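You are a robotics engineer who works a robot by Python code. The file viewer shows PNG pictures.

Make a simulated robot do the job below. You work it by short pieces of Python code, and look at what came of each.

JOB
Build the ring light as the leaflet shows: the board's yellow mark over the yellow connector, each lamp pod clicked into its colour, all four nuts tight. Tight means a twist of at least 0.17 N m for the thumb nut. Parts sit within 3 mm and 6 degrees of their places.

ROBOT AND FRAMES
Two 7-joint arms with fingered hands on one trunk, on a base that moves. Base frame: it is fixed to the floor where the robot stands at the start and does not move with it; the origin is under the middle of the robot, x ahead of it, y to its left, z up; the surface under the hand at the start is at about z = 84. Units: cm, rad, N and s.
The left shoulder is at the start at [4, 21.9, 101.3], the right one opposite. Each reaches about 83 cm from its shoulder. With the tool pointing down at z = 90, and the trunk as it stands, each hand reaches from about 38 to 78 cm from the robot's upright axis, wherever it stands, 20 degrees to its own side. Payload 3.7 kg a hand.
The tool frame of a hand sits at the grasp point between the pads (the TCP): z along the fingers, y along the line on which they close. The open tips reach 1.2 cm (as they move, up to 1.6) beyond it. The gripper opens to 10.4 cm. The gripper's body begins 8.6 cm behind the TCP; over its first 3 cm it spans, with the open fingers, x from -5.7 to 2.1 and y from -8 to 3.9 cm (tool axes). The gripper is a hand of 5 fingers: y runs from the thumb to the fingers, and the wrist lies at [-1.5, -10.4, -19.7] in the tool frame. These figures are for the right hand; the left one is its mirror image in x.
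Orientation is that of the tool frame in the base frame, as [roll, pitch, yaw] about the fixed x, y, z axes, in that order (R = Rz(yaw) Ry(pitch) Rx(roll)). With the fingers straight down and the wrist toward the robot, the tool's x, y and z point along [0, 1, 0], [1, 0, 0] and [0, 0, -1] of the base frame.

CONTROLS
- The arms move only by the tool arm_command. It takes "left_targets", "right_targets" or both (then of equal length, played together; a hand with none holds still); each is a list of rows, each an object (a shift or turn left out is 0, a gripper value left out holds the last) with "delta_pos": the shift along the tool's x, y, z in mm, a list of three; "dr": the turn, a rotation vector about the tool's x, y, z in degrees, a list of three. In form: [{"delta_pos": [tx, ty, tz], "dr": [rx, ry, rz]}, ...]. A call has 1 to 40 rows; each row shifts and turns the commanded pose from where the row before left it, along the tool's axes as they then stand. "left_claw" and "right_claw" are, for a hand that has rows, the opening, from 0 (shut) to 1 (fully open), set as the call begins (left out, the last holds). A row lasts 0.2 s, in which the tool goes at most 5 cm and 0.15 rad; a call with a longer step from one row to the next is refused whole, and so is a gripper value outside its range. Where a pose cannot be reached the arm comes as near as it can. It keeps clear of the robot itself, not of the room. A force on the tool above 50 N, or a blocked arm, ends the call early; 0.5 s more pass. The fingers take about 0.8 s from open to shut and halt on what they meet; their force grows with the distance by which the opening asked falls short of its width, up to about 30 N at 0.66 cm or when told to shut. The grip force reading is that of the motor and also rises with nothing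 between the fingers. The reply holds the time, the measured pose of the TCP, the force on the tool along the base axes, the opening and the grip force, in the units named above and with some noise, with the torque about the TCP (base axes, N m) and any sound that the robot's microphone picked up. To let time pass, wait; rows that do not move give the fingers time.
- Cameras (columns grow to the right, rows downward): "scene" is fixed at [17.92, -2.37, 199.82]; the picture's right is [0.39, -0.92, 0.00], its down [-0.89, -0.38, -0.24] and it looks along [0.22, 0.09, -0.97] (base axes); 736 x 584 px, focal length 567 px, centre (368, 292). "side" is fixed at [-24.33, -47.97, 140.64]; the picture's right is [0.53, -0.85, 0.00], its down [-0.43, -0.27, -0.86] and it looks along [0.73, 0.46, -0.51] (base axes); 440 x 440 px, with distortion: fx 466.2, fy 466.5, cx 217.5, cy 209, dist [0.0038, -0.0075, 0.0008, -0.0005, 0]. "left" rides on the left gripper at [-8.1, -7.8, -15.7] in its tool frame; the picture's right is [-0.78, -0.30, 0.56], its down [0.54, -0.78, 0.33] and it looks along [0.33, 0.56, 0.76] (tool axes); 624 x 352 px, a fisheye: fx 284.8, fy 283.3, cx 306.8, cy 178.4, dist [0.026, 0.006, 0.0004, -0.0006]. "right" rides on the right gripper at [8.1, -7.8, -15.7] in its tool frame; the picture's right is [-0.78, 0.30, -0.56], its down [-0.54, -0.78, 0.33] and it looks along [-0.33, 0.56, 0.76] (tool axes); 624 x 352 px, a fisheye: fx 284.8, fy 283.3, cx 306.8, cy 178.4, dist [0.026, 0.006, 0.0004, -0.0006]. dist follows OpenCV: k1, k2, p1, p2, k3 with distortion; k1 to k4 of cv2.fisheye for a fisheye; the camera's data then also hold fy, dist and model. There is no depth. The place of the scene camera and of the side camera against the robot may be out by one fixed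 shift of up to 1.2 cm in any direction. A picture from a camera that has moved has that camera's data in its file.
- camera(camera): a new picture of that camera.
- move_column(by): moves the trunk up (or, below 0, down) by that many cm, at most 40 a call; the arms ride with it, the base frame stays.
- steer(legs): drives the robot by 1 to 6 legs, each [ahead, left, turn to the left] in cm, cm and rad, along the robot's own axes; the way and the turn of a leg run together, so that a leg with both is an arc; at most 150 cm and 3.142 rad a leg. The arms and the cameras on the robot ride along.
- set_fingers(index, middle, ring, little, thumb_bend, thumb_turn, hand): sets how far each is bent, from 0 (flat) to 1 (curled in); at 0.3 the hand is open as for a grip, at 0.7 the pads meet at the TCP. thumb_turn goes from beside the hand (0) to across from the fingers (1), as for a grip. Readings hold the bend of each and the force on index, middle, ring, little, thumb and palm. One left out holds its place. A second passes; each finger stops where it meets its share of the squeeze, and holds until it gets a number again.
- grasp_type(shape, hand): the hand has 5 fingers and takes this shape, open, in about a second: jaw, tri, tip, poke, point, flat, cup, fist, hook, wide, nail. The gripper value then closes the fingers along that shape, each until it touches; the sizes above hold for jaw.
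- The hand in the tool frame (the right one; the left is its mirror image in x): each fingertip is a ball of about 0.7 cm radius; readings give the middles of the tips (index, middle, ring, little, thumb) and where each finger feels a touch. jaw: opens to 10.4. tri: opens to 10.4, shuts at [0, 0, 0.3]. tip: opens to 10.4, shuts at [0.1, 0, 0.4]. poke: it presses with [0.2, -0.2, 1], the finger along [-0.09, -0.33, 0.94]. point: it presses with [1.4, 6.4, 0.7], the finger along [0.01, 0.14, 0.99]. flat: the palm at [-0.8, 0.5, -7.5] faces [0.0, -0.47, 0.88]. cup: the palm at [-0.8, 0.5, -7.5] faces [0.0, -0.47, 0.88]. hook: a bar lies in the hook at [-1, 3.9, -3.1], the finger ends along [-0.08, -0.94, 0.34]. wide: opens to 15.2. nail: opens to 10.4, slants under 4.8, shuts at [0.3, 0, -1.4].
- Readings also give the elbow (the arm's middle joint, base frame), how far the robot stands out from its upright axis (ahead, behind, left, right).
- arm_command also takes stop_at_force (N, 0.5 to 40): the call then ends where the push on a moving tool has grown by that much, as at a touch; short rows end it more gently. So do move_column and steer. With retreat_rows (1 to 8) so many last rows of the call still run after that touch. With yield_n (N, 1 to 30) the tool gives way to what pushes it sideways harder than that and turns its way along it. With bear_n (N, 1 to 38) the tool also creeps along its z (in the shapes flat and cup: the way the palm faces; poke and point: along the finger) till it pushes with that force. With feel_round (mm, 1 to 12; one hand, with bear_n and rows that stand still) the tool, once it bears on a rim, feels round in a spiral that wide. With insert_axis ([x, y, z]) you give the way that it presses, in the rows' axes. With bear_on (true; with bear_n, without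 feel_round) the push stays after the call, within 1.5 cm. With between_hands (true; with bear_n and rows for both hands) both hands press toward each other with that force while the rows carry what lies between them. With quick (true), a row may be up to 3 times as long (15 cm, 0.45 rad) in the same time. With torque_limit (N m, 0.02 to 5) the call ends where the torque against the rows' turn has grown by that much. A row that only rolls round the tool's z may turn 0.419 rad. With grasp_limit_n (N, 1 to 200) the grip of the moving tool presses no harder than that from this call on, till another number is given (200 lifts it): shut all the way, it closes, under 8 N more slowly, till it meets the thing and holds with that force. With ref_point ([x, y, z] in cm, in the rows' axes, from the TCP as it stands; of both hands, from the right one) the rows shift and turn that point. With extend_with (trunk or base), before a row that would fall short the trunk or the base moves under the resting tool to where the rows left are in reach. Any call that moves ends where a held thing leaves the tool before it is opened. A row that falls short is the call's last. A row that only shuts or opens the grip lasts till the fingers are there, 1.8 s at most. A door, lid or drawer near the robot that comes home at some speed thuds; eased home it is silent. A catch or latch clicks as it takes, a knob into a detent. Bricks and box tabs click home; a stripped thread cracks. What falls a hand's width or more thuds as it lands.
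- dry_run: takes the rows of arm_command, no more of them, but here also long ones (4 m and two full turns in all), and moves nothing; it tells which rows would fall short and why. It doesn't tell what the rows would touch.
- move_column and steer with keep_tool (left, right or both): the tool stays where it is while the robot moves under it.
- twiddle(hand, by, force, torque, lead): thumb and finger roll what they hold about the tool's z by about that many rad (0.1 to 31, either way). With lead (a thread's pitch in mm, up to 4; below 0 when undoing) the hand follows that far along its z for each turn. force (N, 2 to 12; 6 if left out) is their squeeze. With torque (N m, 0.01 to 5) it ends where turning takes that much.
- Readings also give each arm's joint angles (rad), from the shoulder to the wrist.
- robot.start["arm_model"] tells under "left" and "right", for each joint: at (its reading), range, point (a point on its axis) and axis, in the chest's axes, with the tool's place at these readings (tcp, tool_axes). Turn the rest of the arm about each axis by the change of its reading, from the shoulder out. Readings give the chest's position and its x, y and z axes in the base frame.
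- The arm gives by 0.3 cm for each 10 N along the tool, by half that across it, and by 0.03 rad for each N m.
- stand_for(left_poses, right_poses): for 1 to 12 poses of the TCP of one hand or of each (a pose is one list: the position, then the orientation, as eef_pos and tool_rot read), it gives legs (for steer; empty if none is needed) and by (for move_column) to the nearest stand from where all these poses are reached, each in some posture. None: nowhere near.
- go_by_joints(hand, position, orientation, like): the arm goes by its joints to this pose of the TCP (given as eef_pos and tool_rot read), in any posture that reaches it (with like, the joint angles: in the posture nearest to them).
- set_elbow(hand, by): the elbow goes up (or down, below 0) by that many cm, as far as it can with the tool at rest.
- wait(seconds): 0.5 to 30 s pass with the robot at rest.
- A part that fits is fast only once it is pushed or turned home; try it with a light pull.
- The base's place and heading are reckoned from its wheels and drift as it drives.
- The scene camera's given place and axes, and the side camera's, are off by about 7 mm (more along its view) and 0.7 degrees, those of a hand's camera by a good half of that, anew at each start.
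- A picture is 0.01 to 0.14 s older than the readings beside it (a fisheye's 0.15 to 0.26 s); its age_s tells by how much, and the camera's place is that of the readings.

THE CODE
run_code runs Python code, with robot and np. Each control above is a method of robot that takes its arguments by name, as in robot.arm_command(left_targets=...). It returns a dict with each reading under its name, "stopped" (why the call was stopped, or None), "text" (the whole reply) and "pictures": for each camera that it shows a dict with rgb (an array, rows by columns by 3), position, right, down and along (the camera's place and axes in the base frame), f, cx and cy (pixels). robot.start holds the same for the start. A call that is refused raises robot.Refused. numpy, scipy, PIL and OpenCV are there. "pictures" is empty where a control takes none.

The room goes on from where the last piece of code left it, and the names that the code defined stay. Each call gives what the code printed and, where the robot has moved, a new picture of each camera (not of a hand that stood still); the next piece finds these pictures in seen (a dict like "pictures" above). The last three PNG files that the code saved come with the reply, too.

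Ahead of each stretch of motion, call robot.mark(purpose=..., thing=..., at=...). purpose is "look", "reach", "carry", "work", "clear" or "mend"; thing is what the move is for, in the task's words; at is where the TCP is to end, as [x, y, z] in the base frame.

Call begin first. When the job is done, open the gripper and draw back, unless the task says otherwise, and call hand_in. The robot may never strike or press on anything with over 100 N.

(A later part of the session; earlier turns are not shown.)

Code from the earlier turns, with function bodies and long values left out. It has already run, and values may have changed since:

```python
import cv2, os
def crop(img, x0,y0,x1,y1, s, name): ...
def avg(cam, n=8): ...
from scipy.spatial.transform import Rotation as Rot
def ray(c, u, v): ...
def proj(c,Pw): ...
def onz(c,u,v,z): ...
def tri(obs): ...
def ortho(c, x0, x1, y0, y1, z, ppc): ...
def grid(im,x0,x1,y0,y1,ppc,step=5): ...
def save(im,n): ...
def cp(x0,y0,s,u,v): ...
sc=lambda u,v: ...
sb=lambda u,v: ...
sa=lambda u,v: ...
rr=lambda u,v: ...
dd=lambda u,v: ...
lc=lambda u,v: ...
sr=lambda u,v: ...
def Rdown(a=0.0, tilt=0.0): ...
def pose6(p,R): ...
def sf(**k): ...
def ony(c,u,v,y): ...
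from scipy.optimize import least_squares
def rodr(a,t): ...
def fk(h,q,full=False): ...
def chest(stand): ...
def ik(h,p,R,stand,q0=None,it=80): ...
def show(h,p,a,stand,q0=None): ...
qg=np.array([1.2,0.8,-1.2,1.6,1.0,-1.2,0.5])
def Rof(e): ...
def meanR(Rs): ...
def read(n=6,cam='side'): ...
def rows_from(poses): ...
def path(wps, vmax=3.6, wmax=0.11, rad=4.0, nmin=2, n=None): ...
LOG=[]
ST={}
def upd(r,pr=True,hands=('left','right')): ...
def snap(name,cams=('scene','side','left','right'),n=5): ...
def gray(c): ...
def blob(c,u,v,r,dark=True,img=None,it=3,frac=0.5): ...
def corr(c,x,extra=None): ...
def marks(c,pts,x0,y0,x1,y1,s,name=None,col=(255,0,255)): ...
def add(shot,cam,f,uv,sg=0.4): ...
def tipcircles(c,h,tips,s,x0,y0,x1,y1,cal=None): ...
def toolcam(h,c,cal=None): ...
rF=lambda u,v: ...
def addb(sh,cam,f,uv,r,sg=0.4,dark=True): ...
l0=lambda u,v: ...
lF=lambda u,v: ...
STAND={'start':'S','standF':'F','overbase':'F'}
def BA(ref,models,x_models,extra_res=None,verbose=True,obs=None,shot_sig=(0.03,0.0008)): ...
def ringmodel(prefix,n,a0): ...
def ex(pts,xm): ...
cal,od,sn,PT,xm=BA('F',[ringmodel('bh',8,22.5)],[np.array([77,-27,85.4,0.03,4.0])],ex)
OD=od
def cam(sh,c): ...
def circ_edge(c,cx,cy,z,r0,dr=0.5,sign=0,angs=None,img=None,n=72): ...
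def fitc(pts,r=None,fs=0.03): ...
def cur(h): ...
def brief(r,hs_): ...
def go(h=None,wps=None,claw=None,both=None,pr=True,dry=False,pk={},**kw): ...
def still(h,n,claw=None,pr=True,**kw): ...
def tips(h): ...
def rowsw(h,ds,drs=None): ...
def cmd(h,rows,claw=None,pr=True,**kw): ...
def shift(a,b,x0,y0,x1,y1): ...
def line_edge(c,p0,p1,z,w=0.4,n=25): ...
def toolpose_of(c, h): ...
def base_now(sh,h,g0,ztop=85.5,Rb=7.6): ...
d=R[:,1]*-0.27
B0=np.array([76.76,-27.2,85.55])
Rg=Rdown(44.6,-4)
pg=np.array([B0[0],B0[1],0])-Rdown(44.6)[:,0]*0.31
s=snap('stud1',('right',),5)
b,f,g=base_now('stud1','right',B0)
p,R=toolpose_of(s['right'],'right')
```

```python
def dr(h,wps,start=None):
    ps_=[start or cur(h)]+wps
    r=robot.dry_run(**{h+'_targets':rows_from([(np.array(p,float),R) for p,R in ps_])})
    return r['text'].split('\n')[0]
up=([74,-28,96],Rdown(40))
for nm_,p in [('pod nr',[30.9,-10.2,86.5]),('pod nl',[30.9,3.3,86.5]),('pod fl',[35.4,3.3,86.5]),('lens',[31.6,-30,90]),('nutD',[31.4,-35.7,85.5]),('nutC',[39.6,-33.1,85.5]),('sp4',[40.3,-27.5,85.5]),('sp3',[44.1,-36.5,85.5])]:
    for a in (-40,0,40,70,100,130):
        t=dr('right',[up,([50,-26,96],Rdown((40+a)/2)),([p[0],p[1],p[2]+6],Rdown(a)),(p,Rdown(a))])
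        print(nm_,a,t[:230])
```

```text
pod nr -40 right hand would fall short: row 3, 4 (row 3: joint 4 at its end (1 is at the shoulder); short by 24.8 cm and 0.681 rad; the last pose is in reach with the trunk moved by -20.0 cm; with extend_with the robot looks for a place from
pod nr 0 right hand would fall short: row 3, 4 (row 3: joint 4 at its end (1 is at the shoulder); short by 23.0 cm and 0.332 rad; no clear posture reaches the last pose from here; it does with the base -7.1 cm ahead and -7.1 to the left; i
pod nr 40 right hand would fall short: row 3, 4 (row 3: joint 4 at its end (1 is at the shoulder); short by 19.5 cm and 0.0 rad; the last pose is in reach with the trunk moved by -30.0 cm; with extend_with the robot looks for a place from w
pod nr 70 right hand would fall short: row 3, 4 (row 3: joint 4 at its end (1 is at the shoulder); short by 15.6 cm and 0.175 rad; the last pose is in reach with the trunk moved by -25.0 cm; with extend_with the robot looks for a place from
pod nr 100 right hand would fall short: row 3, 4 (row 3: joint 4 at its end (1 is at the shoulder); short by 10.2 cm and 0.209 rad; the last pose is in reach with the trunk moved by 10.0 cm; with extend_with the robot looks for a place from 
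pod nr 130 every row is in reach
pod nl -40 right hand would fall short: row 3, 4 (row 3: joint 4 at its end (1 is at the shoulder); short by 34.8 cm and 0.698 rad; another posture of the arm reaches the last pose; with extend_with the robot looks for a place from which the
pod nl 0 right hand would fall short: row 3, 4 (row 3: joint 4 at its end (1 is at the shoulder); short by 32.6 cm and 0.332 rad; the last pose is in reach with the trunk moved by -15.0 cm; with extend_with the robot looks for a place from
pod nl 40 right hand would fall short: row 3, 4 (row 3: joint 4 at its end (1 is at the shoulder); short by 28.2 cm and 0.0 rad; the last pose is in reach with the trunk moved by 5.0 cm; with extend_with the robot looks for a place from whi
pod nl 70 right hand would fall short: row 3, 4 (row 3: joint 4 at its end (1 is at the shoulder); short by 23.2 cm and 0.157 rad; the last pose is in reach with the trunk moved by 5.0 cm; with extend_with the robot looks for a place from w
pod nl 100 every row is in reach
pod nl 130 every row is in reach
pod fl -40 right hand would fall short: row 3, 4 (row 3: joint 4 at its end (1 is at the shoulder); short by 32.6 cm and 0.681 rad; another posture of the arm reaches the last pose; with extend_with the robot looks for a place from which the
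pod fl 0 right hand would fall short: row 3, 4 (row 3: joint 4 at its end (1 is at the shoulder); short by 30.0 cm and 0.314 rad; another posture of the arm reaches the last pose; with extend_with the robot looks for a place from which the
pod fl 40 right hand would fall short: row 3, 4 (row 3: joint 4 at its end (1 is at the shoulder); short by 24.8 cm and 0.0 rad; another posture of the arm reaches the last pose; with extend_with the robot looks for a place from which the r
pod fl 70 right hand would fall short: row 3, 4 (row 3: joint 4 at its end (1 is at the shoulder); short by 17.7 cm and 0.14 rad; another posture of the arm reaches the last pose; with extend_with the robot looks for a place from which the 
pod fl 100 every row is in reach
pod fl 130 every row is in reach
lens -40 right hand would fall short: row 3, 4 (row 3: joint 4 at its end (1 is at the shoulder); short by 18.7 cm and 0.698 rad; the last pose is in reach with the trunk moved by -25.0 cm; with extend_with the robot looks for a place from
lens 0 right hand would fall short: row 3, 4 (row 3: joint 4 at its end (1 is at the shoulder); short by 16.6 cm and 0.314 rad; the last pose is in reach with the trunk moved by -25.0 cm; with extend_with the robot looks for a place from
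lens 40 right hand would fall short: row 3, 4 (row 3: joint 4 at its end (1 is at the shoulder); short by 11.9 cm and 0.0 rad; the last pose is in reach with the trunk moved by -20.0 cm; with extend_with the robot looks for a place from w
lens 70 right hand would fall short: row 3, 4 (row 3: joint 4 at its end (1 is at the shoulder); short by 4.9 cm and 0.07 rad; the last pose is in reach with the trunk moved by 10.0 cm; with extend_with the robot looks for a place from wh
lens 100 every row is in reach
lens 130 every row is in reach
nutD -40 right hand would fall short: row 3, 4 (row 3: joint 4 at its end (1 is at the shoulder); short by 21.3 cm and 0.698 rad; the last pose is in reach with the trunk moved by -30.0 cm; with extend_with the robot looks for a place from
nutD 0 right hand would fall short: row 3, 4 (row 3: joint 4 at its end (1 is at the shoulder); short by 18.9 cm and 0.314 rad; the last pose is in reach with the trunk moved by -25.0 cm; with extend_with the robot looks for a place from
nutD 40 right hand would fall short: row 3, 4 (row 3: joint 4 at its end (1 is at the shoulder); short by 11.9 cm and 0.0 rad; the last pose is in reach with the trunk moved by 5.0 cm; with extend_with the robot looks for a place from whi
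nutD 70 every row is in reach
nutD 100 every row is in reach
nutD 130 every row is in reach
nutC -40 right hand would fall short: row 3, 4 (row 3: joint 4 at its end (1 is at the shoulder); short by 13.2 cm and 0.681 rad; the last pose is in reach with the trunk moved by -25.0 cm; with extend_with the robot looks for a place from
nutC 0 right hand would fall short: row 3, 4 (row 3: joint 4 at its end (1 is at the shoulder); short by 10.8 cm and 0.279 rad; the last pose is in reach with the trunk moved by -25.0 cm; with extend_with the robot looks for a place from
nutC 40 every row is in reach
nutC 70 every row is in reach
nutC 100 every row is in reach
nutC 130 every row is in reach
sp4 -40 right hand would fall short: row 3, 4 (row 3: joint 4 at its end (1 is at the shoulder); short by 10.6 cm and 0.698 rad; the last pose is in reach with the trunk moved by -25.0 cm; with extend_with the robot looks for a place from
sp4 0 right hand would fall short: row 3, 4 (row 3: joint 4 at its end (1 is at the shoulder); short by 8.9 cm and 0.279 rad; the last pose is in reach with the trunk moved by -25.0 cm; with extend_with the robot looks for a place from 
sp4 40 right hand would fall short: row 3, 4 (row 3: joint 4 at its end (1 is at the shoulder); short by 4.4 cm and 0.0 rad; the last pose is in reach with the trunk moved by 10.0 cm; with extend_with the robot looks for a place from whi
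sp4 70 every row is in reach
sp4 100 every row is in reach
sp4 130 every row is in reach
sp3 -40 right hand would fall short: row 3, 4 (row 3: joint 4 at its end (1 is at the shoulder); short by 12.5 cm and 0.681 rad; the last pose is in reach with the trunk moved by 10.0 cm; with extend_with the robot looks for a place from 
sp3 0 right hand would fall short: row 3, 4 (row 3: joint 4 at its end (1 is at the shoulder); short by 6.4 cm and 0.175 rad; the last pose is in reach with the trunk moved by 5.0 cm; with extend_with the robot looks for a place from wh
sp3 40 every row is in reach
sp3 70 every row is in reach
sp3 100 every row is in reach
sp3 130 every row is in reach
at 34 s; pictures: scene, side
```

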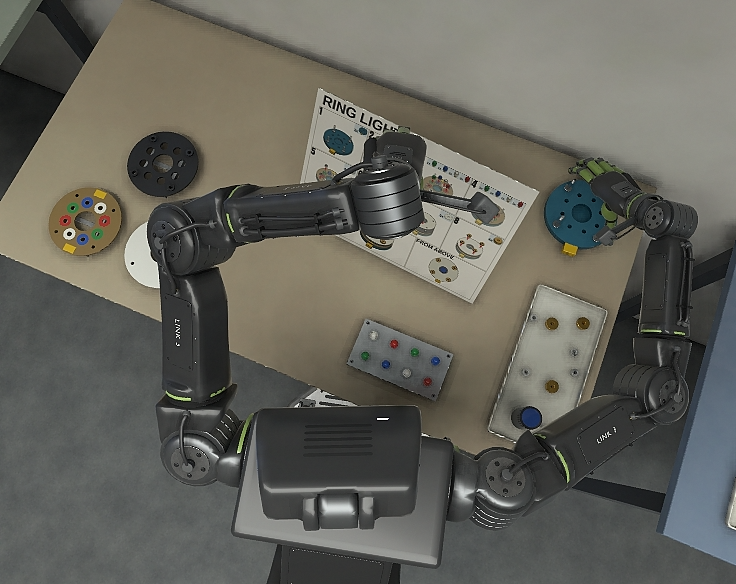

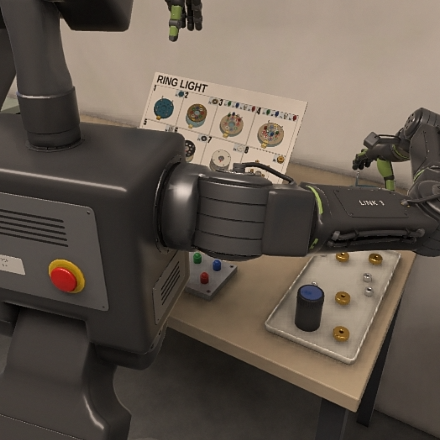

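```python
cS=cam('start','scene')
DISC={}
for nm_,l in dict(board=[sa(550,667),sa(294,563),sa(148,816),sa(407,923)],white=[sa(1083,886),sa(822,779),sa(682,1038),sa(947,1148)],black=[sa(1080,262),sa(826,162),sa(696,404),sa(950,506)]).items():
    z=85.75 if nm_!='black' else 86.1
    Q=np.array([onz(cS,*blob(cS,*uv,2.6),z) for uv in l]); c=Q.mean(0); d=Q-c
    ang=np.degrees(np.arctan2(d[:,1],d[:,0]))-np.array([-45,45,135,-135])
    DISC[nm_]=np.r_[c,ang.mean()]; print(nm_,c,'r',np.linalg.norm(d,axis=1),'yaw',ang, fitc(circ_edge(cS,c[0],c[1],85.75,7.6,0.7)),fitc(circ_edge(cS,c[0],c[1],85.75,2.15,0.5)))
qn=np.array(ST['right_joint angles'])
for st in [(8,10,75,10),(2,22,60,10),(4,20,70,10),(-3,35,50,10),(-7,41,45,10),(2,40,45,10),(2,50,35,10)]:
    print(st)
    for nm_,a in [('board',20),('black',20),('black',110),('white',20),('white',110)]:
        c=DISC[nm_]; p=c[:3]+Rdown(a)[:,1]*4.9+[0,0,0.3]
        q,err,mg,pts=ik('right',p,Rdown(a),st,qg); print('   ',nm_,a,'err %.1f mg %.2f'%(err,mg),np.round(q,2))
```

```text
board [33.545 68.529 85.75 ] r [6.203 6.206 6.21  6.208] yaw [0.656 0.645 0.639 0.706] [33.541 68.528  7.576  0.022 72.   ] [33.549 68.505  2.247  0.028 72.   ]
white [33.739 50.554 85.75 ] r [6.201 6.188 6.204 6.205] yaw [0.869 0.57  0.71  0.597] [33.756 50.55   7.597  0.019 72.   ] [33.75  50.551  2.222  0.018 72.   ]
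black [51.68  59.901 86.1  ] r [6.255 6.194 6.239 6.244] yaw [0.537 0.768 0.074 0.616] [51.584 59.696  7.69   0.034 72.   ] [51.604 59.646  2.141  0.058 72.   ]
(8, 10, 75, 10)
    board 20 err 0.0 mg 0.41 [ 1.45  0.12 -1.5   0.85  0.8  -1.6   1.69]
    black 20 err 0.0 mg 0.48 [ 1.41  0.68 -1.47  1.27  0.81 -1.53  1.57]
    black 110 err 0.0 mg 0.92 [ 1.19  0.72 -1.03  1.15  1.39 -1.09 -0.32]
    white 20 err 0.0 mg 0.28 [ 1.67  0.57 -1.88  1.87  1.09 -1.72  2.28]
    white 110 err 0.0 mg 0.61 [ 1.16  0.79 -1.23  1.9   1.03 -1.12  0.48]
(2, 22, 60, 10)
    board 20 err 0.0 mg 0.41 [ 1.52  0.21 -1.67  1.28  0.92 -1.6   1.81]
    black 20 err 0.0 mg 0.53 [ 1.4   0.68 -1.46  1.43  0.79 -1.48  1.48]
    black 110 err 0.0 mg 0.87 [ 1.18  0.68 -1.04  1.23  1.47 -1.13 -0.46]
    white 20 err 0.0 mg 0.29 [ 1.65  0.63 -1.85  2.11  0.98 -1.72  2.2 ]
    white 110 err 0.0 mg 0.45 [ 1.13  0.84 -1.22  2.06  1.13 -1.09  0.31]
(4, 20, 70, 10)
    board 20 err 0.0 mg 0.37 [ 1.55  0.38 -1.72  1.4   0.97 -1.63  1.92]
    black 20 err 0.0 mg 0.47 [ 1.39  0.88 -1.48  1.58  0.81 -1.53  1.59]
    black 110 err 0.0 mg 0.93 [ 1.11  0.91 -1.02  1.42  1.47 -1.08 -0.32]
    white 20 err 0.0 mg 0.23 [ 1.66  0.76 -1.88  2.19  1.01 -1.77  2.32]
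    white 110 err 0.0 mg 0.34 [ 1.08  1.   -1.19  2.17  1.06 -1.09  0.46]
(-3, 35, 50, 10)
    board 20 err 0.0 mg 0.41 [ 1.55  0.4  -1.72  1.7   0.91 -1.59  1.87]
    black 20 err 0.0 mg 0.59 [ 1.33  0.82 -1.39  1.62  0.78 -1.42  1.35]
    black 110 err 0.0 mg 0.82 [ 1.14  0.78 -1.03  1.36  1.59 -1.19 -0.62]
    white 20 err 0.0 mg 0.15 [ 1.51  0.9  -1.73  2.36  0.81 -1.72  1.99]
    white 110 err 0.0 mg 0.29 [ 1.03  1.07 -1.14  2.23  1.3  -1.03  0.05]
(-7, 41, 45, 10)
    board 20 err 0.0 mg 0.44 [ 1.51  0.51 -1.68  1.8   0.86 -1.57  1.77]
    black 20 err 0.0 mg 0.66 [ 1.28  0.86 -1.32  1.58  0.79 -1.34  1.19]
    black 110 err 0.0 mg 0.75 [ 1.15  0.77 -1.    1.26  1.66 -1.25 -0.8 ]
    white 20 err 0.0 mg 0.13 [ 1.33  1.08 -1.54  2.38  0.73 -1.64  1.73]
    white 110 err 0.0 mg 0.33 [ 0.98  1.18 -1.08  2.19  1.49 -1.   -0.22]
(2, 40, 45, 10)
    board 20 err 0.0 mg 0.38 [ 1.63  0.31 -1.82  1.88  0.98 -1.63  2.06]
    black 20 err 0.0 mg 0.53 [ 1.38  0.83 -1.48  1.85  0.79 -1.48  1.49]
    black 110 err 0.0 mg 0.87 [ 1.12  0.83 -1.08  1.63  1.56 -1.14 -0.47]
    white 20 err 0.9 mg 0.00 [ 1.59  0.78 -1.86  2.51  0.83 -1.79  2.19]
    white 110 err 0.0 mg 0.10 [ 1.02  1.04 -1.19  2.41  1.2  -1.06  0.19]
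(2, 50, 35, 10)
    board 20 err 0.0 mg 0.37 [ 1.64  0.36 -1.84  2.13  0.93 -1.64  2.08]
    black 20 err 0.0 mg 0.54 [ 1.32  0.89 -1.43  1.97  0.78 -1.43  1.37]
    black 110 err 0.0 mg 0.80 [ 1.1   0.86 -1.09  1.72  1.64 -1.18 -0.59]
    white 20 err 11.4 mg 0.00 [ 1.37  1.01 -1.69  2.51  0.66 -1.78  1.91]
    white 110 err 0.0 mg 0.01 [ 0.94  1.2  -1.14  2.5   1.35 -1.   -0.07]
at 34 s; pictures: none, as the robot has not moved
```

```python
LF=np.array([PT['leaf_br'],PT['leaf_bl'],PT['leaf_tl'],PT['leaf_tr']]); LF[:2,2]=84.2
def dleaf(Q):
    o=LF[0]; e1=LF[1]-LF[0]; e2=LF[3]-LF[0]
    d=np.atleast_2d(Q)-o; a=np.clip(d@e1/(e1@e1),0,1); b=np.clip(d@e2/(e2@e2),0,1)
    return np.linalg.norm(d-a[:,None]*e1-b[:,None]*e2,axis=1)
def handpts(h,disc=False,gap=7.5):
    g=gap/2+0.7
    S=[([0.6,g,0.4],.8),([-4.3,g,-1.2],.8),([0,-g,.3],.9),([0.6,g+1.2,-4],1.1),([-4.3,g+0.8,-5],1.1),([0,2.5,-9],2.3),([-3.6,2,-10],2.3),([-1,-4.5,-7],2),([-1.5,-4,-13],4.3),([-1.5,-10.4,-19.7],7),([8.1,-7.8,-16.5],3.3)]
    if disc: S+=[([7.6*np.cos(a),-4.9+7.6*np.sin(a),0],.2) for a in np.linspace(0,6.28,16)]
    Pn=np.array([s[0] for s in S],float); 
    if h=='left': Pn[:,0]*=-1
    return Pn,np.array([s[1] for s in S])
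def clear(h,poses,**k):
    Pn,rad=handpts(h,**k); best=(99,)
    for i,(p,R) in enumerate(poses):
        d=dleaf(Pn@R.T+p)-rad
        if d.min()<best[0]: best=(round(float(d.min()),1),i,int(d.argmin()))
    return best
def Rz(a): return Rot.from_euler('z',a,degrees=True).as_matrix()
def standnow():
    cp_=ST['chest position']; return (cp_[0],cp_[1],np.degrees(ST['robot x, y, heading'][2]),cp_[2]-101.1)
def w_of(st,p,a): return np.r_[Rz(st[2])[:2,:2]@np.array(p[:2],float)+st[:2],p[2]],Rdown(a+st[2])
def leg_to(s0,s1):
    th=np.radians(s1[2]-s0[2]); d=Rz(-s0[2]-np.degrees(th)/2)[:2,:2]@(np.array(s1[:2])-s0[:2])/np.sinc(th/2/np.pi)
    return [float(d[0]),float(d[1]),float(th)]
def arc(s0,leg,n=20):
    out=[]
    for u in np.linspace(0,1,n):
        th=leg[2]*u; d=Rz(s0[2]+np.degrees(th)/2)[:2,:2]@np.array(leg[:2])*u*np.sinc(th/2/np.pi)
        out.append((s0[0]+d[0],s0[1]+d[1],s0[2]+np.degrees(th),s0[3]))
    return out
sF=standnow(); sL=(2,22,60,sF[3]); lg=leg_to(sF,sL); print(sF,lg)
carry=([34,-25,101],25)
A=arc(sF,lg); print(np.round([a[:3] for a in A[::3]],1))
print('arc',clear('right',[w_of(a,*carry) for a in A],disc=True))
p,R=cur('right')
wR=[(p+[0,0,5],Rdown(44)),([64,-29,98],Rdown(42)),w_of(sF,*carry)]
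print('retreat',clear('right',path([cur('right')]+wR)))
wL=[w_of(sF,[40,25,122],0)]
go(both={'right':(wR,None),'left':(wL,None)},dry=True)
print(clear('left',path([cur('left')]+wL),gap=10.4))
```

```text
(8.04, -3.54, np.float64(14.667719555349075), 9.900000000000006) [10.970361300312836, 24.607075896250116, 0.7911975511965977]
[[ 8.  -3.5 14.7]
 [ 8.5  0.7 21.8]
 [ 8.4  4.9 29. ]
 [ 7.7  9.1 36.1]
 [ 6.6 13.2 43.3]
 [ 4.9 17.2 50.5]
 [ 2.8 20.8 57.6]]
arc (3.0, 5, 1)
retreat (4.6, 10, 3)
13 rows: every row is in reach
left fingertips at the last pose, as now bent (base frame): [[46.1, 31.8, 121.8], [45.8, 33.4, 121.7], [45.5, 35.1, 122.1], [44.8, 36.5, 124.0], [34.7, 29.4, 121.9]]
right fingertips at the last pose, as now bent (base frame): [[53.2, -13.3, 102.1], [54.4, -14.6, 102.0], [55.4, -15.8, 102.4], [56.0, -17.6, 104.3], [40.9, -24.2, 102.2]]
(16.8, 0, 0)
at 34 s; pictures: scene, side
```

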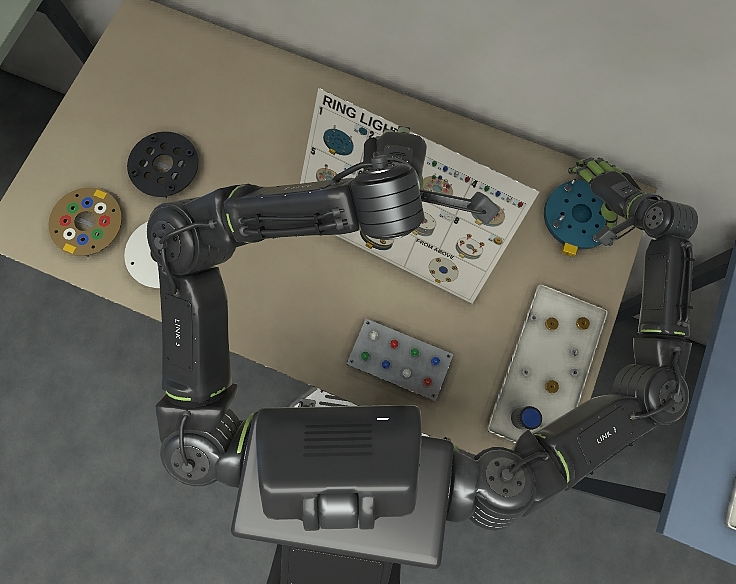

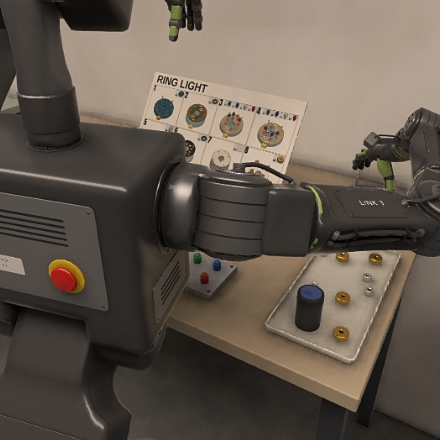

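```python
carry=([31,-27,101],35)
print('arc',clear('right',[w_of(a,*carry) for a in A],disc=True))
wR=[(p+[0,0,5],Rdown(44)),([63,-30,98],Rdown(46)),w_of(sF,*carry)]
r=go(both={'right':(wR,None),'left':(wL,None)},dry=True)
assert 'every row' in r['text']
robot.mark(purpose='reach',thing='board',at=[38.2,70.2,90])
go('right',[(p+[0,0,4.0],Rdown(44.6))],pk=dict(vmax=2.5),pr=False); print(ST['stopped'])
wR=wR[1:]
go(both={'right':(wR,0.48),'left':(wL,None)})
s=snap('carry0',('right','left','scene'),5); STAND['carry0']='F'
```

```text
arc (4.4, 8, 18)
14 rows: every row is in reach
left fingertips at the last pose, as now bent (base frame): [[46.1, 31.8, 121.8], [45.8, 33.5, 121.7], [45.5, 35.1, 122.1], [44.8, 36.5, 124.0], [34.7, 29.4, 121.9]]
right fingertips at the last pose, as now bent (base frame): [[49.7, -15.1, 102.1], [51.1, -16.1, 102.0], [52.3, -17.1, 102.4], [53.2, -18.8, 104.3], [39.5, -27.9, 102.2]]
None
t 39.2 stopped: None
   left_eef_pos: [40.39, 30.7, 122.02]
   left_tool_rot: [-3.14, 0.001, 1.83]
   left_wrist_force: [1.2, 0.7, -0.3]
   left_ft_torque: [0.01, 0.01, 0.0]
   left_finger_gap: 10.35
   left_grip_force: 0.1
   left_finger forces: [0.0, 0.1, 0.0, 0.0, 0.0, 0.0]
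   left_fingertips: [[-0.58, 5.85, 0.24], [1.12, 5.91, 0.39], [2.8, 6.01, 0.03], [4.3, 5.71, -1.96], [0.02, -5.89, 0.21]]
   left_joint angles: [2.272, 0.96, -1.342, 1.826, 1.674, -1.829, 0.883]
   left_elbow: [13.78, 46.62, 124.0]
   right_eef_pos: [44.92, -22.01, 101.0]
   right_tool_rot: [-3.14, 0.003, 2.433]
   right_wrist_force: [-0.2, 1.0, -0.3]
   right_ft_torque: [0.01, -0.01, 0.0]
   right_finger_gap: 7.5
   right_grip_force: 0.0
   right_finger forces: [0.0, 0.0, 0.1, 0.0, 0.1, 0.0]
   right_fingertips: [[0.6, 4.28, 0.5], [-1.12, 4.36, 0.32], [-2.71, 4.53, 0.09], [-4.25, 4.2, -1.23], [0.07, -4.38, 0.31]]
   right_joint angles: [1.182, 1.682, -0.757, 2.423, 1.798, -1.183, 0.204]
   right_elbow: [23.69, -54.54, 113.09]
  >> left joints allow a turn about the tool's z of: [1.92, -1.745]
  >> right joints allow a turn about the tool's z of: [0.175, -3.491]
at 39 s; pictures: scene, right, left, side
```

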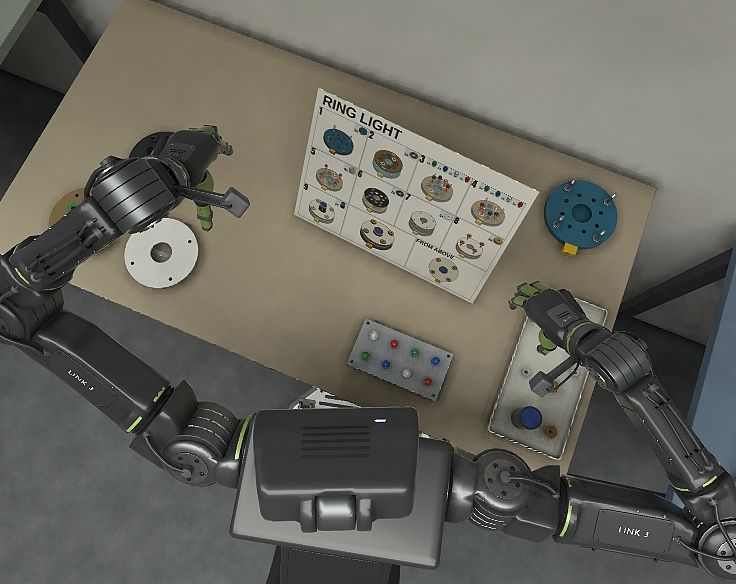

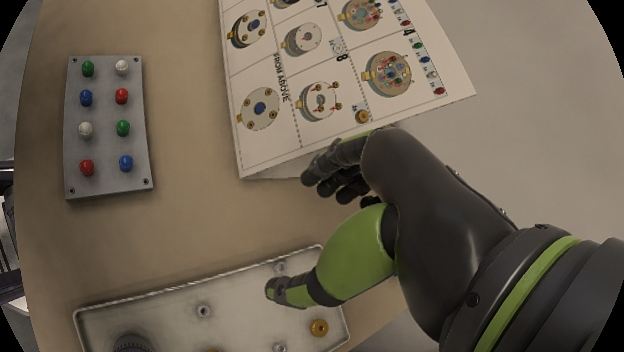

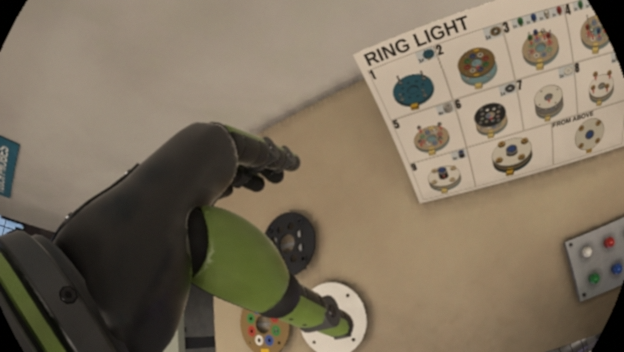

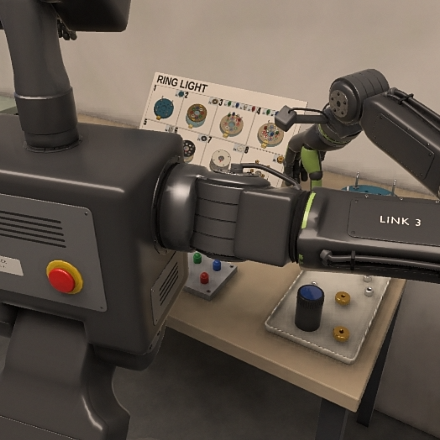

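```python
sF=standnow(); SF_ODO=list(ST['robot x, y, heading']); lg=leg_to(sF,sL)
r=upd(robot.steer(legs=[lg]),False); brief(r,['right']); print(standnow(),ST['robot x, y, heading'])
s=snap('standL1',('right','left','scene','side'),4); STAND['standL1']='L1'
c=DISC['board']; Rb=Rdown(20.7); pb=c[:3]+Rb[:,1]*4.9
wR=[([36,60,98],Rdown(50)),(np.r_[pb[:2],92],Rb)]
go('right',wR+[(np.r_[pb[:2],85.8],Rb)],dry=True)
```

```text
t 41.9 stopped: None
   right_eef_pos: [41.99, 34.16, 101.03]
   right_tool_rot: [-3.14, 0.002, -3.077]
   right_wrist_force: [-1.1, 0.0, 0.0]
   right_ft_torque: [-0.01, 0.01, -0.01]
   right_finger_gap: 7.5
   right_grip_force: 0.1
   right_finger forces: [0.1, 0.1, 0.0, 0.0, 0.0, 0.0]
   right_fingertips: [[0.6, 4.28, 0.5], [-1.12, 4.36, 0.32], [-2.71, 4.53, 0.09], [-4.25, 4.2, -1.23], [0.07, -4.38, 0.31]]
   right_joint angles: [1.182, 1.682, -0.757, 2.423, 1.798, -1.183, 0.204]
   right_elbow: [49.64, -3.85, 112.94]
(2.32, 21.45, np.float64(58.78546978042247), 9.670000000000002) [1.99, 21.64, 1.026]
16 rows: every row is in reach
right fingertips at the last pose, as now bent (base frame): [[41.9, 72.3, 85.2], [42.5, 70.7, 85.3], [43.3, 69.3, 85.6], [43.5, 67.8, 86.9], [34.0, 68.7, 85.4]]
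at 42 s; pictures: scene, right, left, side
```

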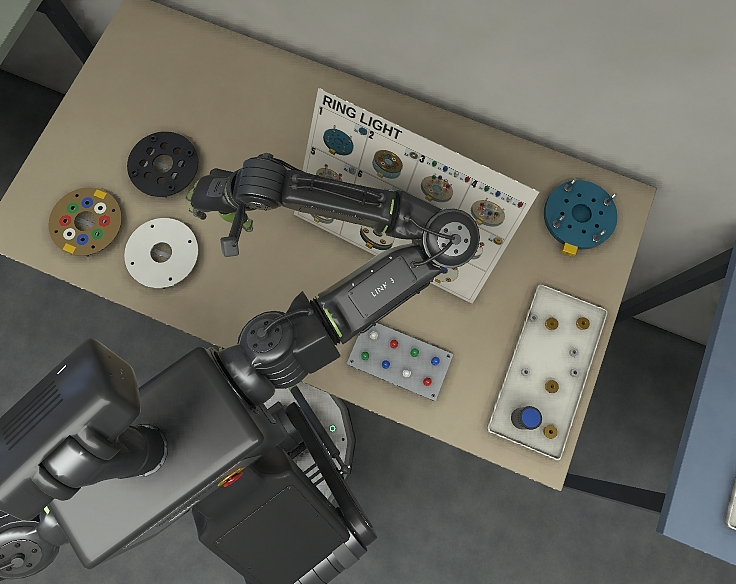

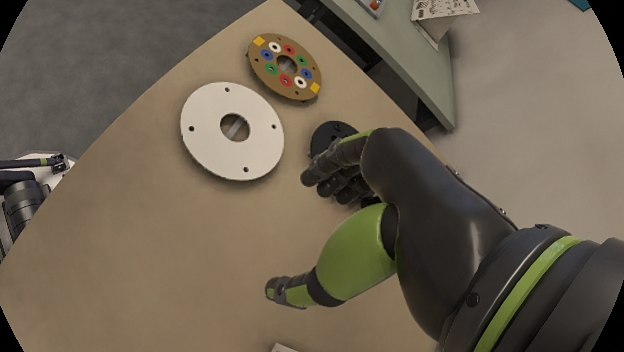

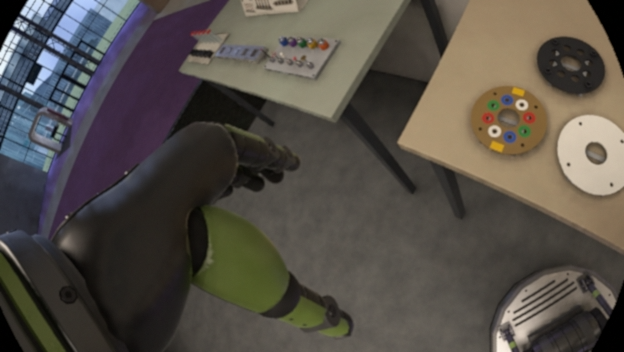

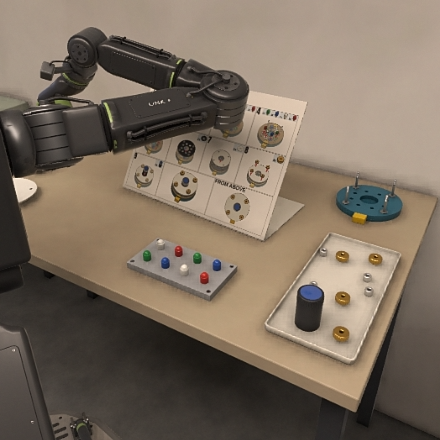

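```python
def simarm(h,poses,st=None,q0=None):
    st=st or standnow(); q=np.array(q0 if q0 is not None else ST[h+'_joint angles'],float); out=[]
    for p,R in poses:
        q,err,mg,pts=ik(h,p,R,st,q,it=14); out.append((q.copy(),err,mg,pts))
    return out
def armclear(sim):
    best=(99,)
    for i,(q,err,mg,pts) in enumerate(sim):
        seg=np.vstack([np.linspace(pts[1],pts[3],6),np.linspace(pts[3],pts[5],6)]); d=dleaf(seg).min()-6.5
        if d<best[0]: best=(round(float(d),1),i,np.round(pts[3]))
    return best
for wR in ([([36,60,98],Rdown(50)),(np.r_[pb[:2],92],Rb)],[([38,50,103],Rdown(70)),([37,64,101],Rdown(35)),(np.r_[pb[:2],92],Rb)]):
    sim=simarm('right',path([cur('right')]+wR)); print(armclear(sim)); print(np.round([s_[3][3] for s_ in sim]).tolist())
for e in LOG:
    if 'right_elbow' in e: pass
# how well the model's elbow matched the retreat
print(simarm('right',path([(np.array([76.9,-27.5,92.6]),Rdown(44.6)),([63,-30,98],Rdown(46)),w_of(sF,*carry)]),sF,[1.286,0.913,-0.955,1.018,1.574,-1.264,-0.613])[-1][3][3])
```

```text
(2.3, 4, array([ 54.,  12., 107.]))
[[49.0, -4.0, 113.0], [50.0, -3.0, 113.0], [52.0, 1.0, 111.0], [54.0, 6.0, 109.0], [54.0, 12.0, 107.0], [54.0, 16.0, 107.0], [54.0, 21.0, 106.0], [52.0, 25.0, 106.0], [51.0, 28.0, 106.0], [49.0, 31.0, 106.0], [48.0, 33.0, 106.0], [46.0, 34.0, 106.0], [45.0, 36.0, 106.0], [43.0, 38.0, 106.0], [41.0, 39.0, 106.0], [41.0, 39.0, 106.0]]
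(2.6, 4, array([ 55.,  13., 108.]))
[[49.0, -4.0, 113.0], [50.0, -3.0, 113.0], [52.0, 1.0, 111.0], [54.0, 7.0, 109.0], [55.0, 13.0, 108.0], [54.0, 18.0, 108.0], [54.0, 21.0, 108.0], [53.0, 24.0, 108.0], [52.0, 27.0, 109.0], [50.0, 29.0, 109.0], [49.0, 32.0, 109.0], [47.0, 34.0, 109.0], [46.0, 36.0, 109.0], [44.0, 37.0, 108.0], [43.0, 38.0, 107.0], [42.0, 39.0, 106.0], [41.0, 39.0, 106.0]]
[ 23.633 -54.447 112.888]
at 42 s; pictures: none, as the robot has not moved
```

```python
wR=[([38,49,106],Rdown(70)),([37,64,101],Rdown(35)),(np.r_[pb[:2],90.5],Rb)]
print(armclear(simarm('right',path([cur('right')]+wR))))
r=go('right',wR,dry=True); assert 'every row' in r['text']
robot.mark(purpose='reach',thing='board',at=[float(pb[0]),float(pb[1]),85.8])
go('right',wR)
s=snap('board1',('right','left','scene'),6); STAND['board1']='L1'
crop(s['right']['rgb'],100,60,420,352,4,'a.png'); crop(s['left']['rgb'],440,20,624,220,6,'b.png')
```

```text
(2.9, 4, array([ 55.,  13., 109.]))
16 rows: every row is in reach
right fingertips at the last pose, as now bent (base frame): [[41.9, 72.3, 89.9], [42.5, 70.7, 90.0], [43.3, 69.2, 90.3], [43.5, 67.7, 91.6], [34.0, 68.6, 90.1]]
t 46.1 stopped: None
   right_eef_pos: [38.11, 70.16, 90.38]
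   right_tool_rot: [3.14, 0.0, 1.93]
   right_wrist_force: [-0.3, 0.1, 0.5]
   right_ft_torque: [-0.02, 0.02, -0.01]
   right_finger_gap: 7.5
   right_grip_force: 0.1
   right_finger forces: [0.0, 0.0, 0.0, 0.1, 0.0, 0.0]
   right_fingertips: [[0.6, 4.28, 0.5], [-1.12, 4.36, 0.32], [-2.71, 4.53, 0.09], [-4.25, 4.2, -1.23], [0.07, -4.38, 0.31]]
   right_joint angles: [1.529, 0.178, -1.522, 1.272, 0.878, -1.707, 1.709]
   right_elbow: [42.48, 38.86, 109.45]
  >> right joints allow a turn about the tool's z of: [0.873, -2.443]
at 46 s; pictures: scene, right, side, a.png, b.png
```

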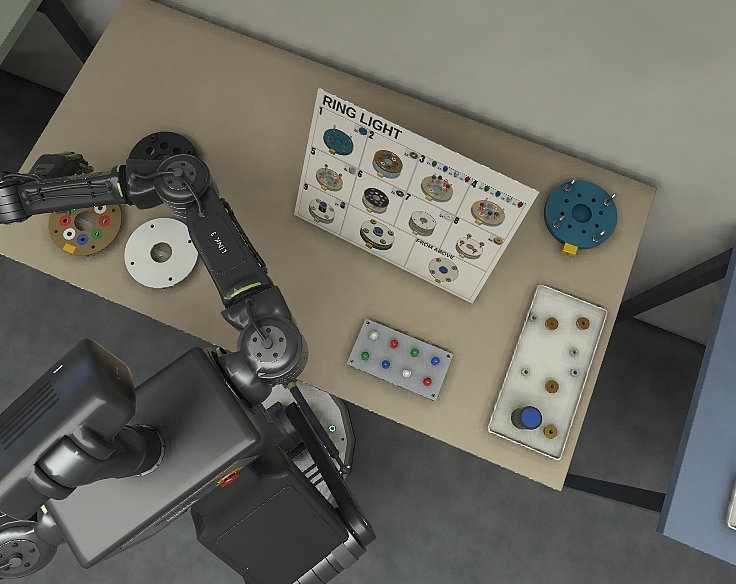

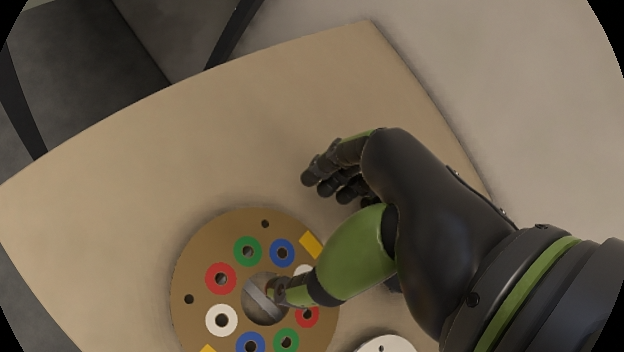

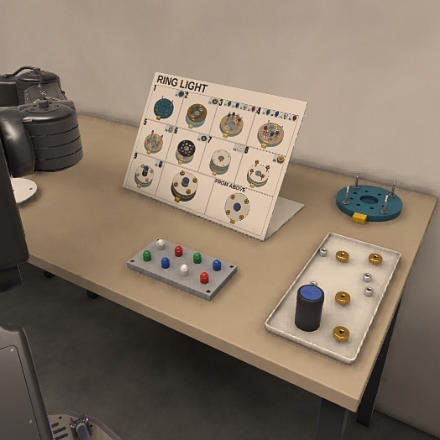

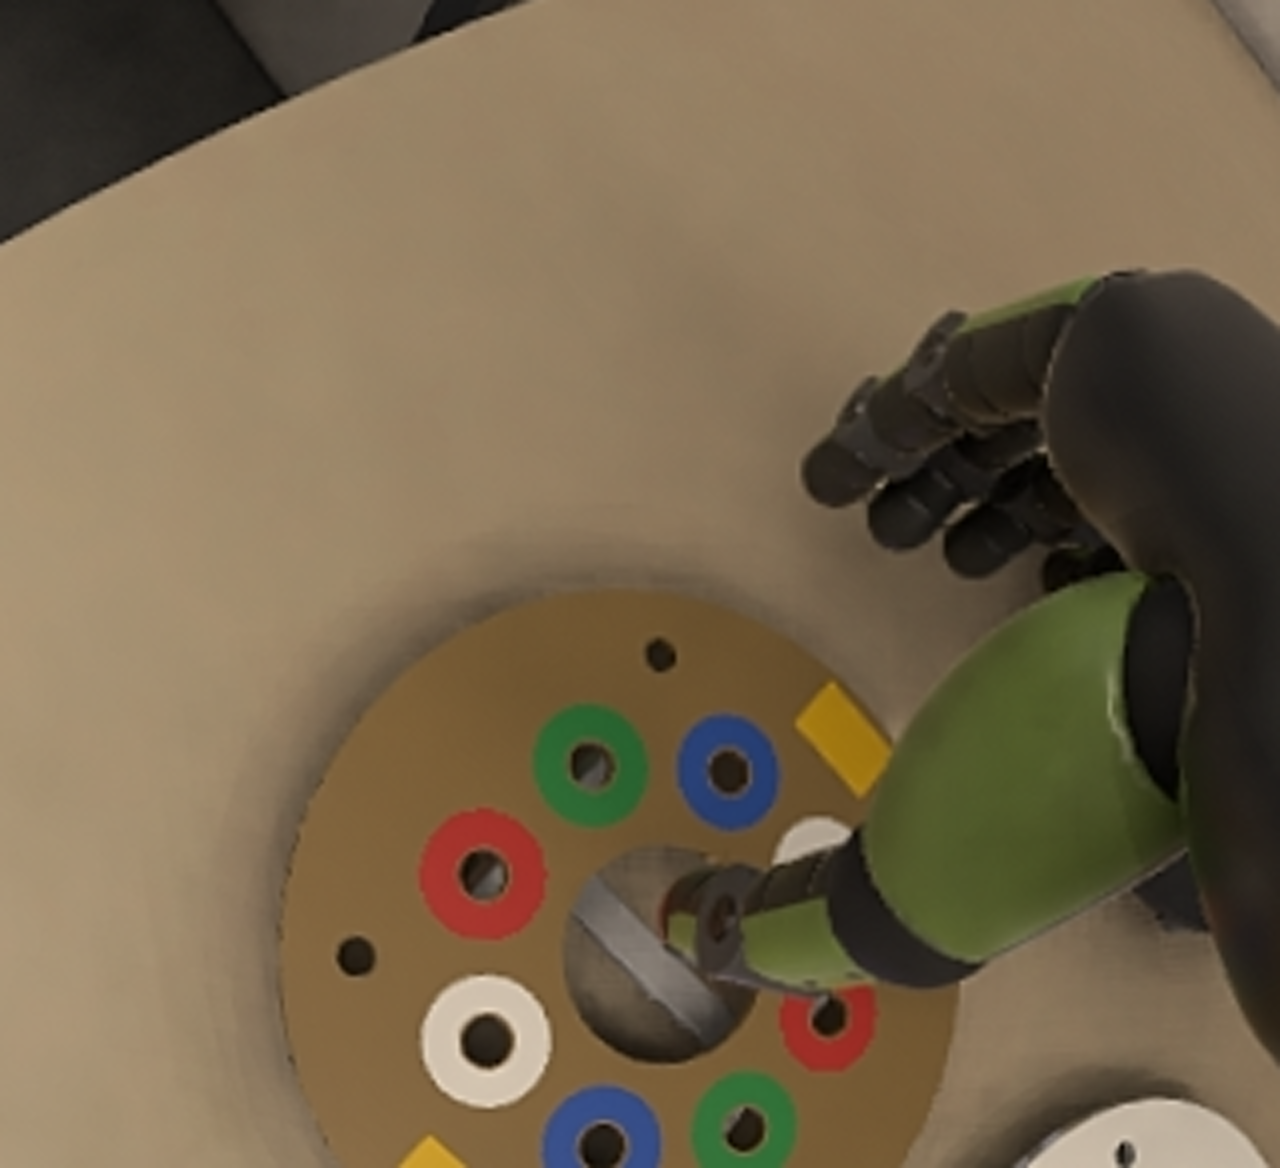

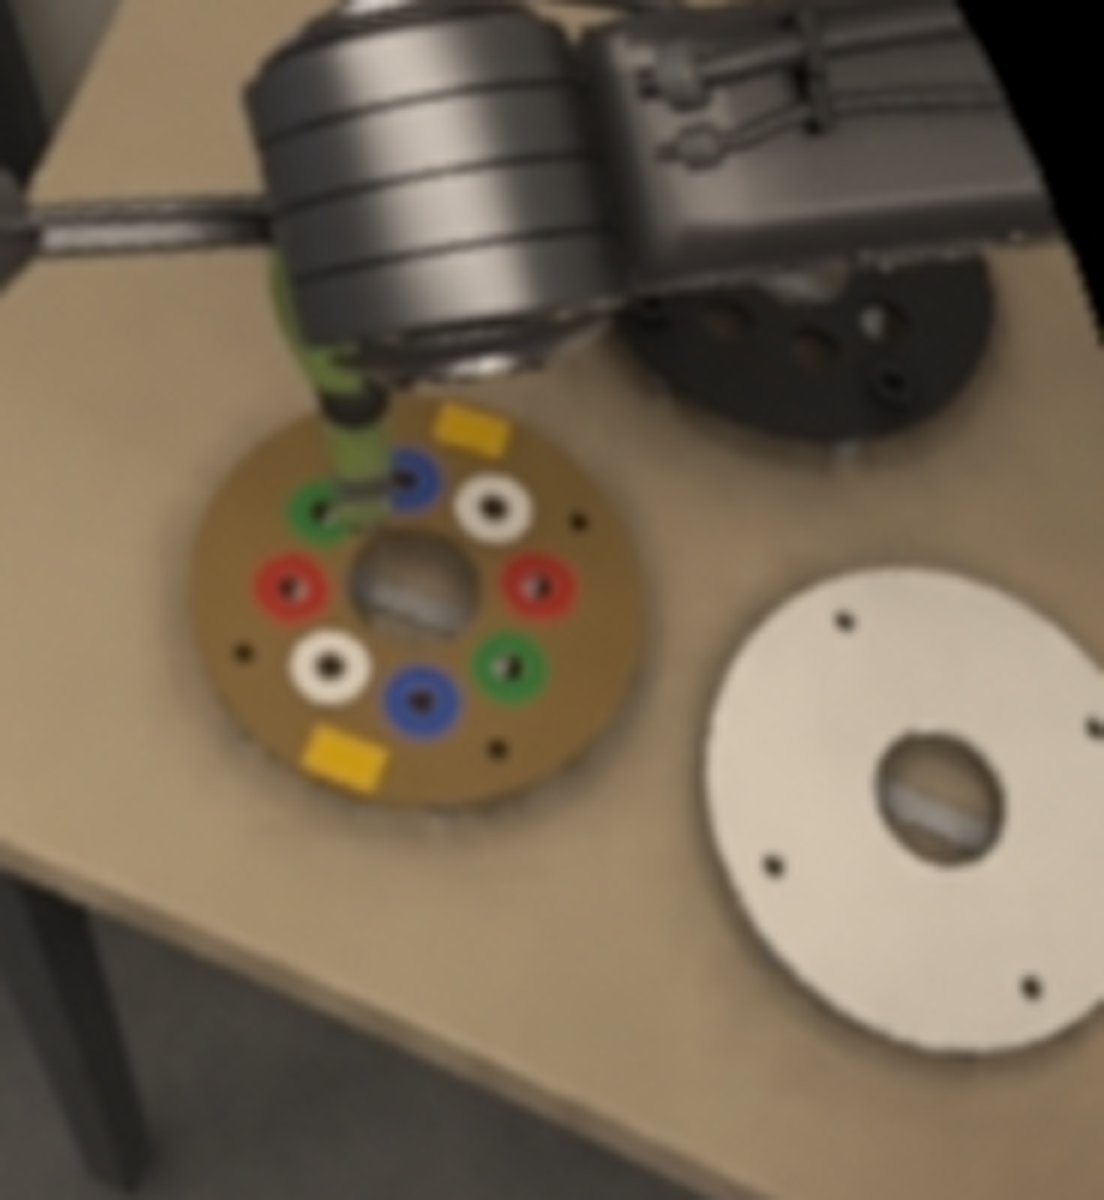

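```python
from scipy.ndimage import gaussian_filter1d as gf
def edges(c,o,Rm,circ,dr,n,img=None,sign=0,minstr=1.0):
    g=c.get('f32',c['rgb'].astype(np.float32)) if img is None else img
    cx,cy,cz,r0=circ[:4]; rs_=np.linspace(max(r0-dr,0.02),r0+dr,31)
    a=np.linspace(0,2*np.pi,n,endpoint=False) if len(circ)<5 else np.radians(np.linspace(circ[4],circ[5],n))
    L=np.stack([cx+np.cos(a)[:,None]*rs_,cy+np.sin(a)[:,None]*rs_,np.full((n,31),cz)],-1)
    uv=proj(c,L@Rm.T+o).astype(np.float32)
    ok=(uv[...,0].min(1)>1)&(uv[...,1].min(1)>1)&(uv[...,0].max(1)<g.shape[1]-2)&(uv[...,1].max(1)<g.shape[0]-2)
    pr=cv2.remap(g,uv[...,0],uv[...,1],cv2.INTER_CUBIC).reshape(n,31,-1)
    ln=np.linalg.norm(uv[:,-1]-uv[:,0],axis=1).mean()
    d=gf(pr,max(1.0,0.6*30/ln),axis=1,order=1,mode='nearest')*30/ln; d=np.linalg.norm(d,axis=2) if sign==0 else sign*d.mean(2)
    out=[]
    for i in np.where(ok)[0]:
        k=np.argmax(d[i])
        if 1<k<29 and d[i,k]>minstr:
            kk=k+0.5*(d[i,k-1]-d[i,k+1])/(d[i,k-1]-2*d[i,k]+d[i,k+1]); out.append([np.interp(kk,np.arange(31),uv[i,:,0]),np.interp(kk,np.arange(31),uv[i,:,1])])
    return np.array(out).reshape(-1,2)
def fitpose(c,o,Rm,circs,drs=(0.45,0.2,0.12),tilt=False,fixz=False,mask=None,show=None,freer=None,minstr=1.5):
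    o=np.array(o,float); Rm=Rm.copy(); circs=[list(x) for x in circs]
    for dr in drs:
        E=[]
        for j,ci in enumerate(circs):
            e=edges(c,o,Rm,ci,min(dr,ci[3]*0.8),int(np.clip(ci[3]*20,16,100)),minstr=minstr)
            if mask is not None and len(e): e=e[~mask[np.round(e[:,1]).astype(int),np.round(e[:,0]).astype(int)]]
            if len(e): E.append((j,e,ray(c,e[:,0],e[:,1])))
        ng=0 if freer is None else max(freer)+1
        def unp(x): return o+x[:3]*[1,1,0 if fixz else 1],Rm@Rot.from_rotvec(x[3:6]*[tilt,tilt,1]).as_matrix()
        def res(x,det=False):
            oo,RR=unp(x); pc=RR.T@(c['position']-oo); out=[]
            for j,e,d in E:
                ci=circs[j]; dl=d@RR; t=(ci[2]-pc[2])/dl[:,2]; q=pc[:2]+dl[:,:2]*t[:,None]
                out.append(np.linalg.norm(q-ci[:2],axis=1)-ci[3]-(x[6+freer[j]] if freer is not None and freer[j]>=0 else 0))
            return out if det else np.r_[np.concatenate(out),x*1e-3]
        s_=least_squares(res,np.zeros(6+ng),loss='cauchy',f_scale=max(dr*0.12,0.015)); D=res(s_.x,True); o,Rm=unp(s_.x)
        if freer is not None:
            for j in range(len(circs)):
                if freer[j]>=0: circs[j][3]+=s_.x[6+freer[j]]
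    al=np.concatenate(D); info=dict(med=round(float(np.median(np.abs(al))),3),inl=int((np.abs(al)<0.04).sum()),n=len(al),circs=circs,E=E,D=D)
    if show:
        pts=np.vstack([e for _,e,_ in E]); x0,y0=np.maximum(pts.min(0).astype(int)-15,0); x1,y1=pts.max(0).astype(int)+15; sc_=max(2,int(1100/max(x1-x0,y1-y0)))
        im=cv2.resize(c['rgb'][y0:y1,x0:x1],None,fx=sc_,fy=sc_,interpolation=cv2.INTER_CUBIC); im=np.clip(255*(im/255.)**0.7,0,255).astype(np.uint8)
        for (j,e,_),dd_ in zip(E,D):
            for p_,r_ in zip(e,dd_): cv2.circle(im,(int((p_[0]-x0+.5)*sc_),int((p_[1]-y0+.5)*sc_)),2,(0,255,0) if abs(r_)<0.04 else (255,0,0),-1)
        save(im,show)
    return o,Rm,info
def ring(r,n,a0,z,rad): return [[r*np.cos(np.radians(a0+360*k/n)),r*np.sin(np.radians(a0+360*k/n)),z,rad] for k in range(n)]
def yawof(R): return float(np.degrees(np.arctan2(R[1,0],R[0,0])))
OD['L1']=np.zeros(3)
c=cam('board1','right')
q=lambda u,v: cp(100,60,4,u,v)
hp=np.array([onz(c,*q(*uv),85.75) for uv in [(660,655),(355,957),(592,764),(485,873),(486,1041),(828,1016),(744,1131),(728,771)]]); print(hp)
o0=(hp[2]+hp[6])/2
circs=[[0,0,0,7.6],[0,0,0,2.22]]+ring(4.1,8,22.5,0,1.2)+ring(6.2,4,45,0,0.34)
o,Rm,info=fitpose(c,o0,Rz(0.5),circs,freer=[-1,0]+[1]*8+[2]*4,show='a.png')
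print(o,yawof(Rm),info['med'],info['inl'],info['n'],[round(info['circs'][j][3],3) for j in (1,2,10)])
for (j,e,d) in info['E']:
    Q=onz(c,e[:,0],e[:,1],o[2])[:,:2]; f=fitc(Q); l=Rm[:2,:2].T@(f[:2]-o[:2]); print(j,f,'r %.3f a %.1f'%(np.linalg.norm(l),np.degrees(np.arctan2(l[1],l[0]))))
save(grid(ortho(c,24,44,58,78,o[2],50),24,44,58,78,50,2),'b.png')
```

```text
[[38.61  71.432 85.75 ]
 [29.868 71.479 85.75 ]
 [35.845 70.856 85.75 ]
 [32.734 70.868 85.75 ]
 [30.464 68.671 85.75 ]
 [35.742 63.328 85.75 ]
 [32.609 63.308 85.75 ]
 [38.001 68.658 85.75 ]]
[34.28  67.037 85.609] -0.24824329760927002 0.011 282 313 [np.float64(2.241), np.float64(1.242), np.float64(0.349)]
0 [34.293 67.036  7.584  0.016 59.   ] r 0.013 a -1.7
1 [34.273 67.04   2.238  0.01  41.   ] r 0.008 a 154.4
2 [38.081 68.594  1.237  0.006 24.   ] r 4.107 a 22.5
3 [35.875 70.825  1.237  0.003 24.   ] r 4.110 a 67.4
4 [32.73  70.834  1.244  0.009 24.   ] r 4.102 a 112.5
5 [30.495 68.616  1.253  0.004 24.   ] r 4.101 a 157.6
6 [30.475 65.474  1.24   0.006 14.   ] r 4.113 a -157.4
7 [32.689 63.244  1.235  0.004 16.   ] r 4.113 a -112.5
8 [35.843 63.247  1.251  0.02  24.   ] r 4.099 a -67.3
9 [38.066 65.458  1.252  0.015 21.   ] r 4.102 a -22.4
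10 [38.689 71.398  0.353  0.009 16.   ] r 6.202 a 44.9
11 [29.904 71.452  0.352  0.005 16.   ] r 6.216 a 135.0
13 [38.579 62.656  0.367  0.007 10.   ] r 6.138 a -45.3
at 46 s; pictures: a.png, b.png
```

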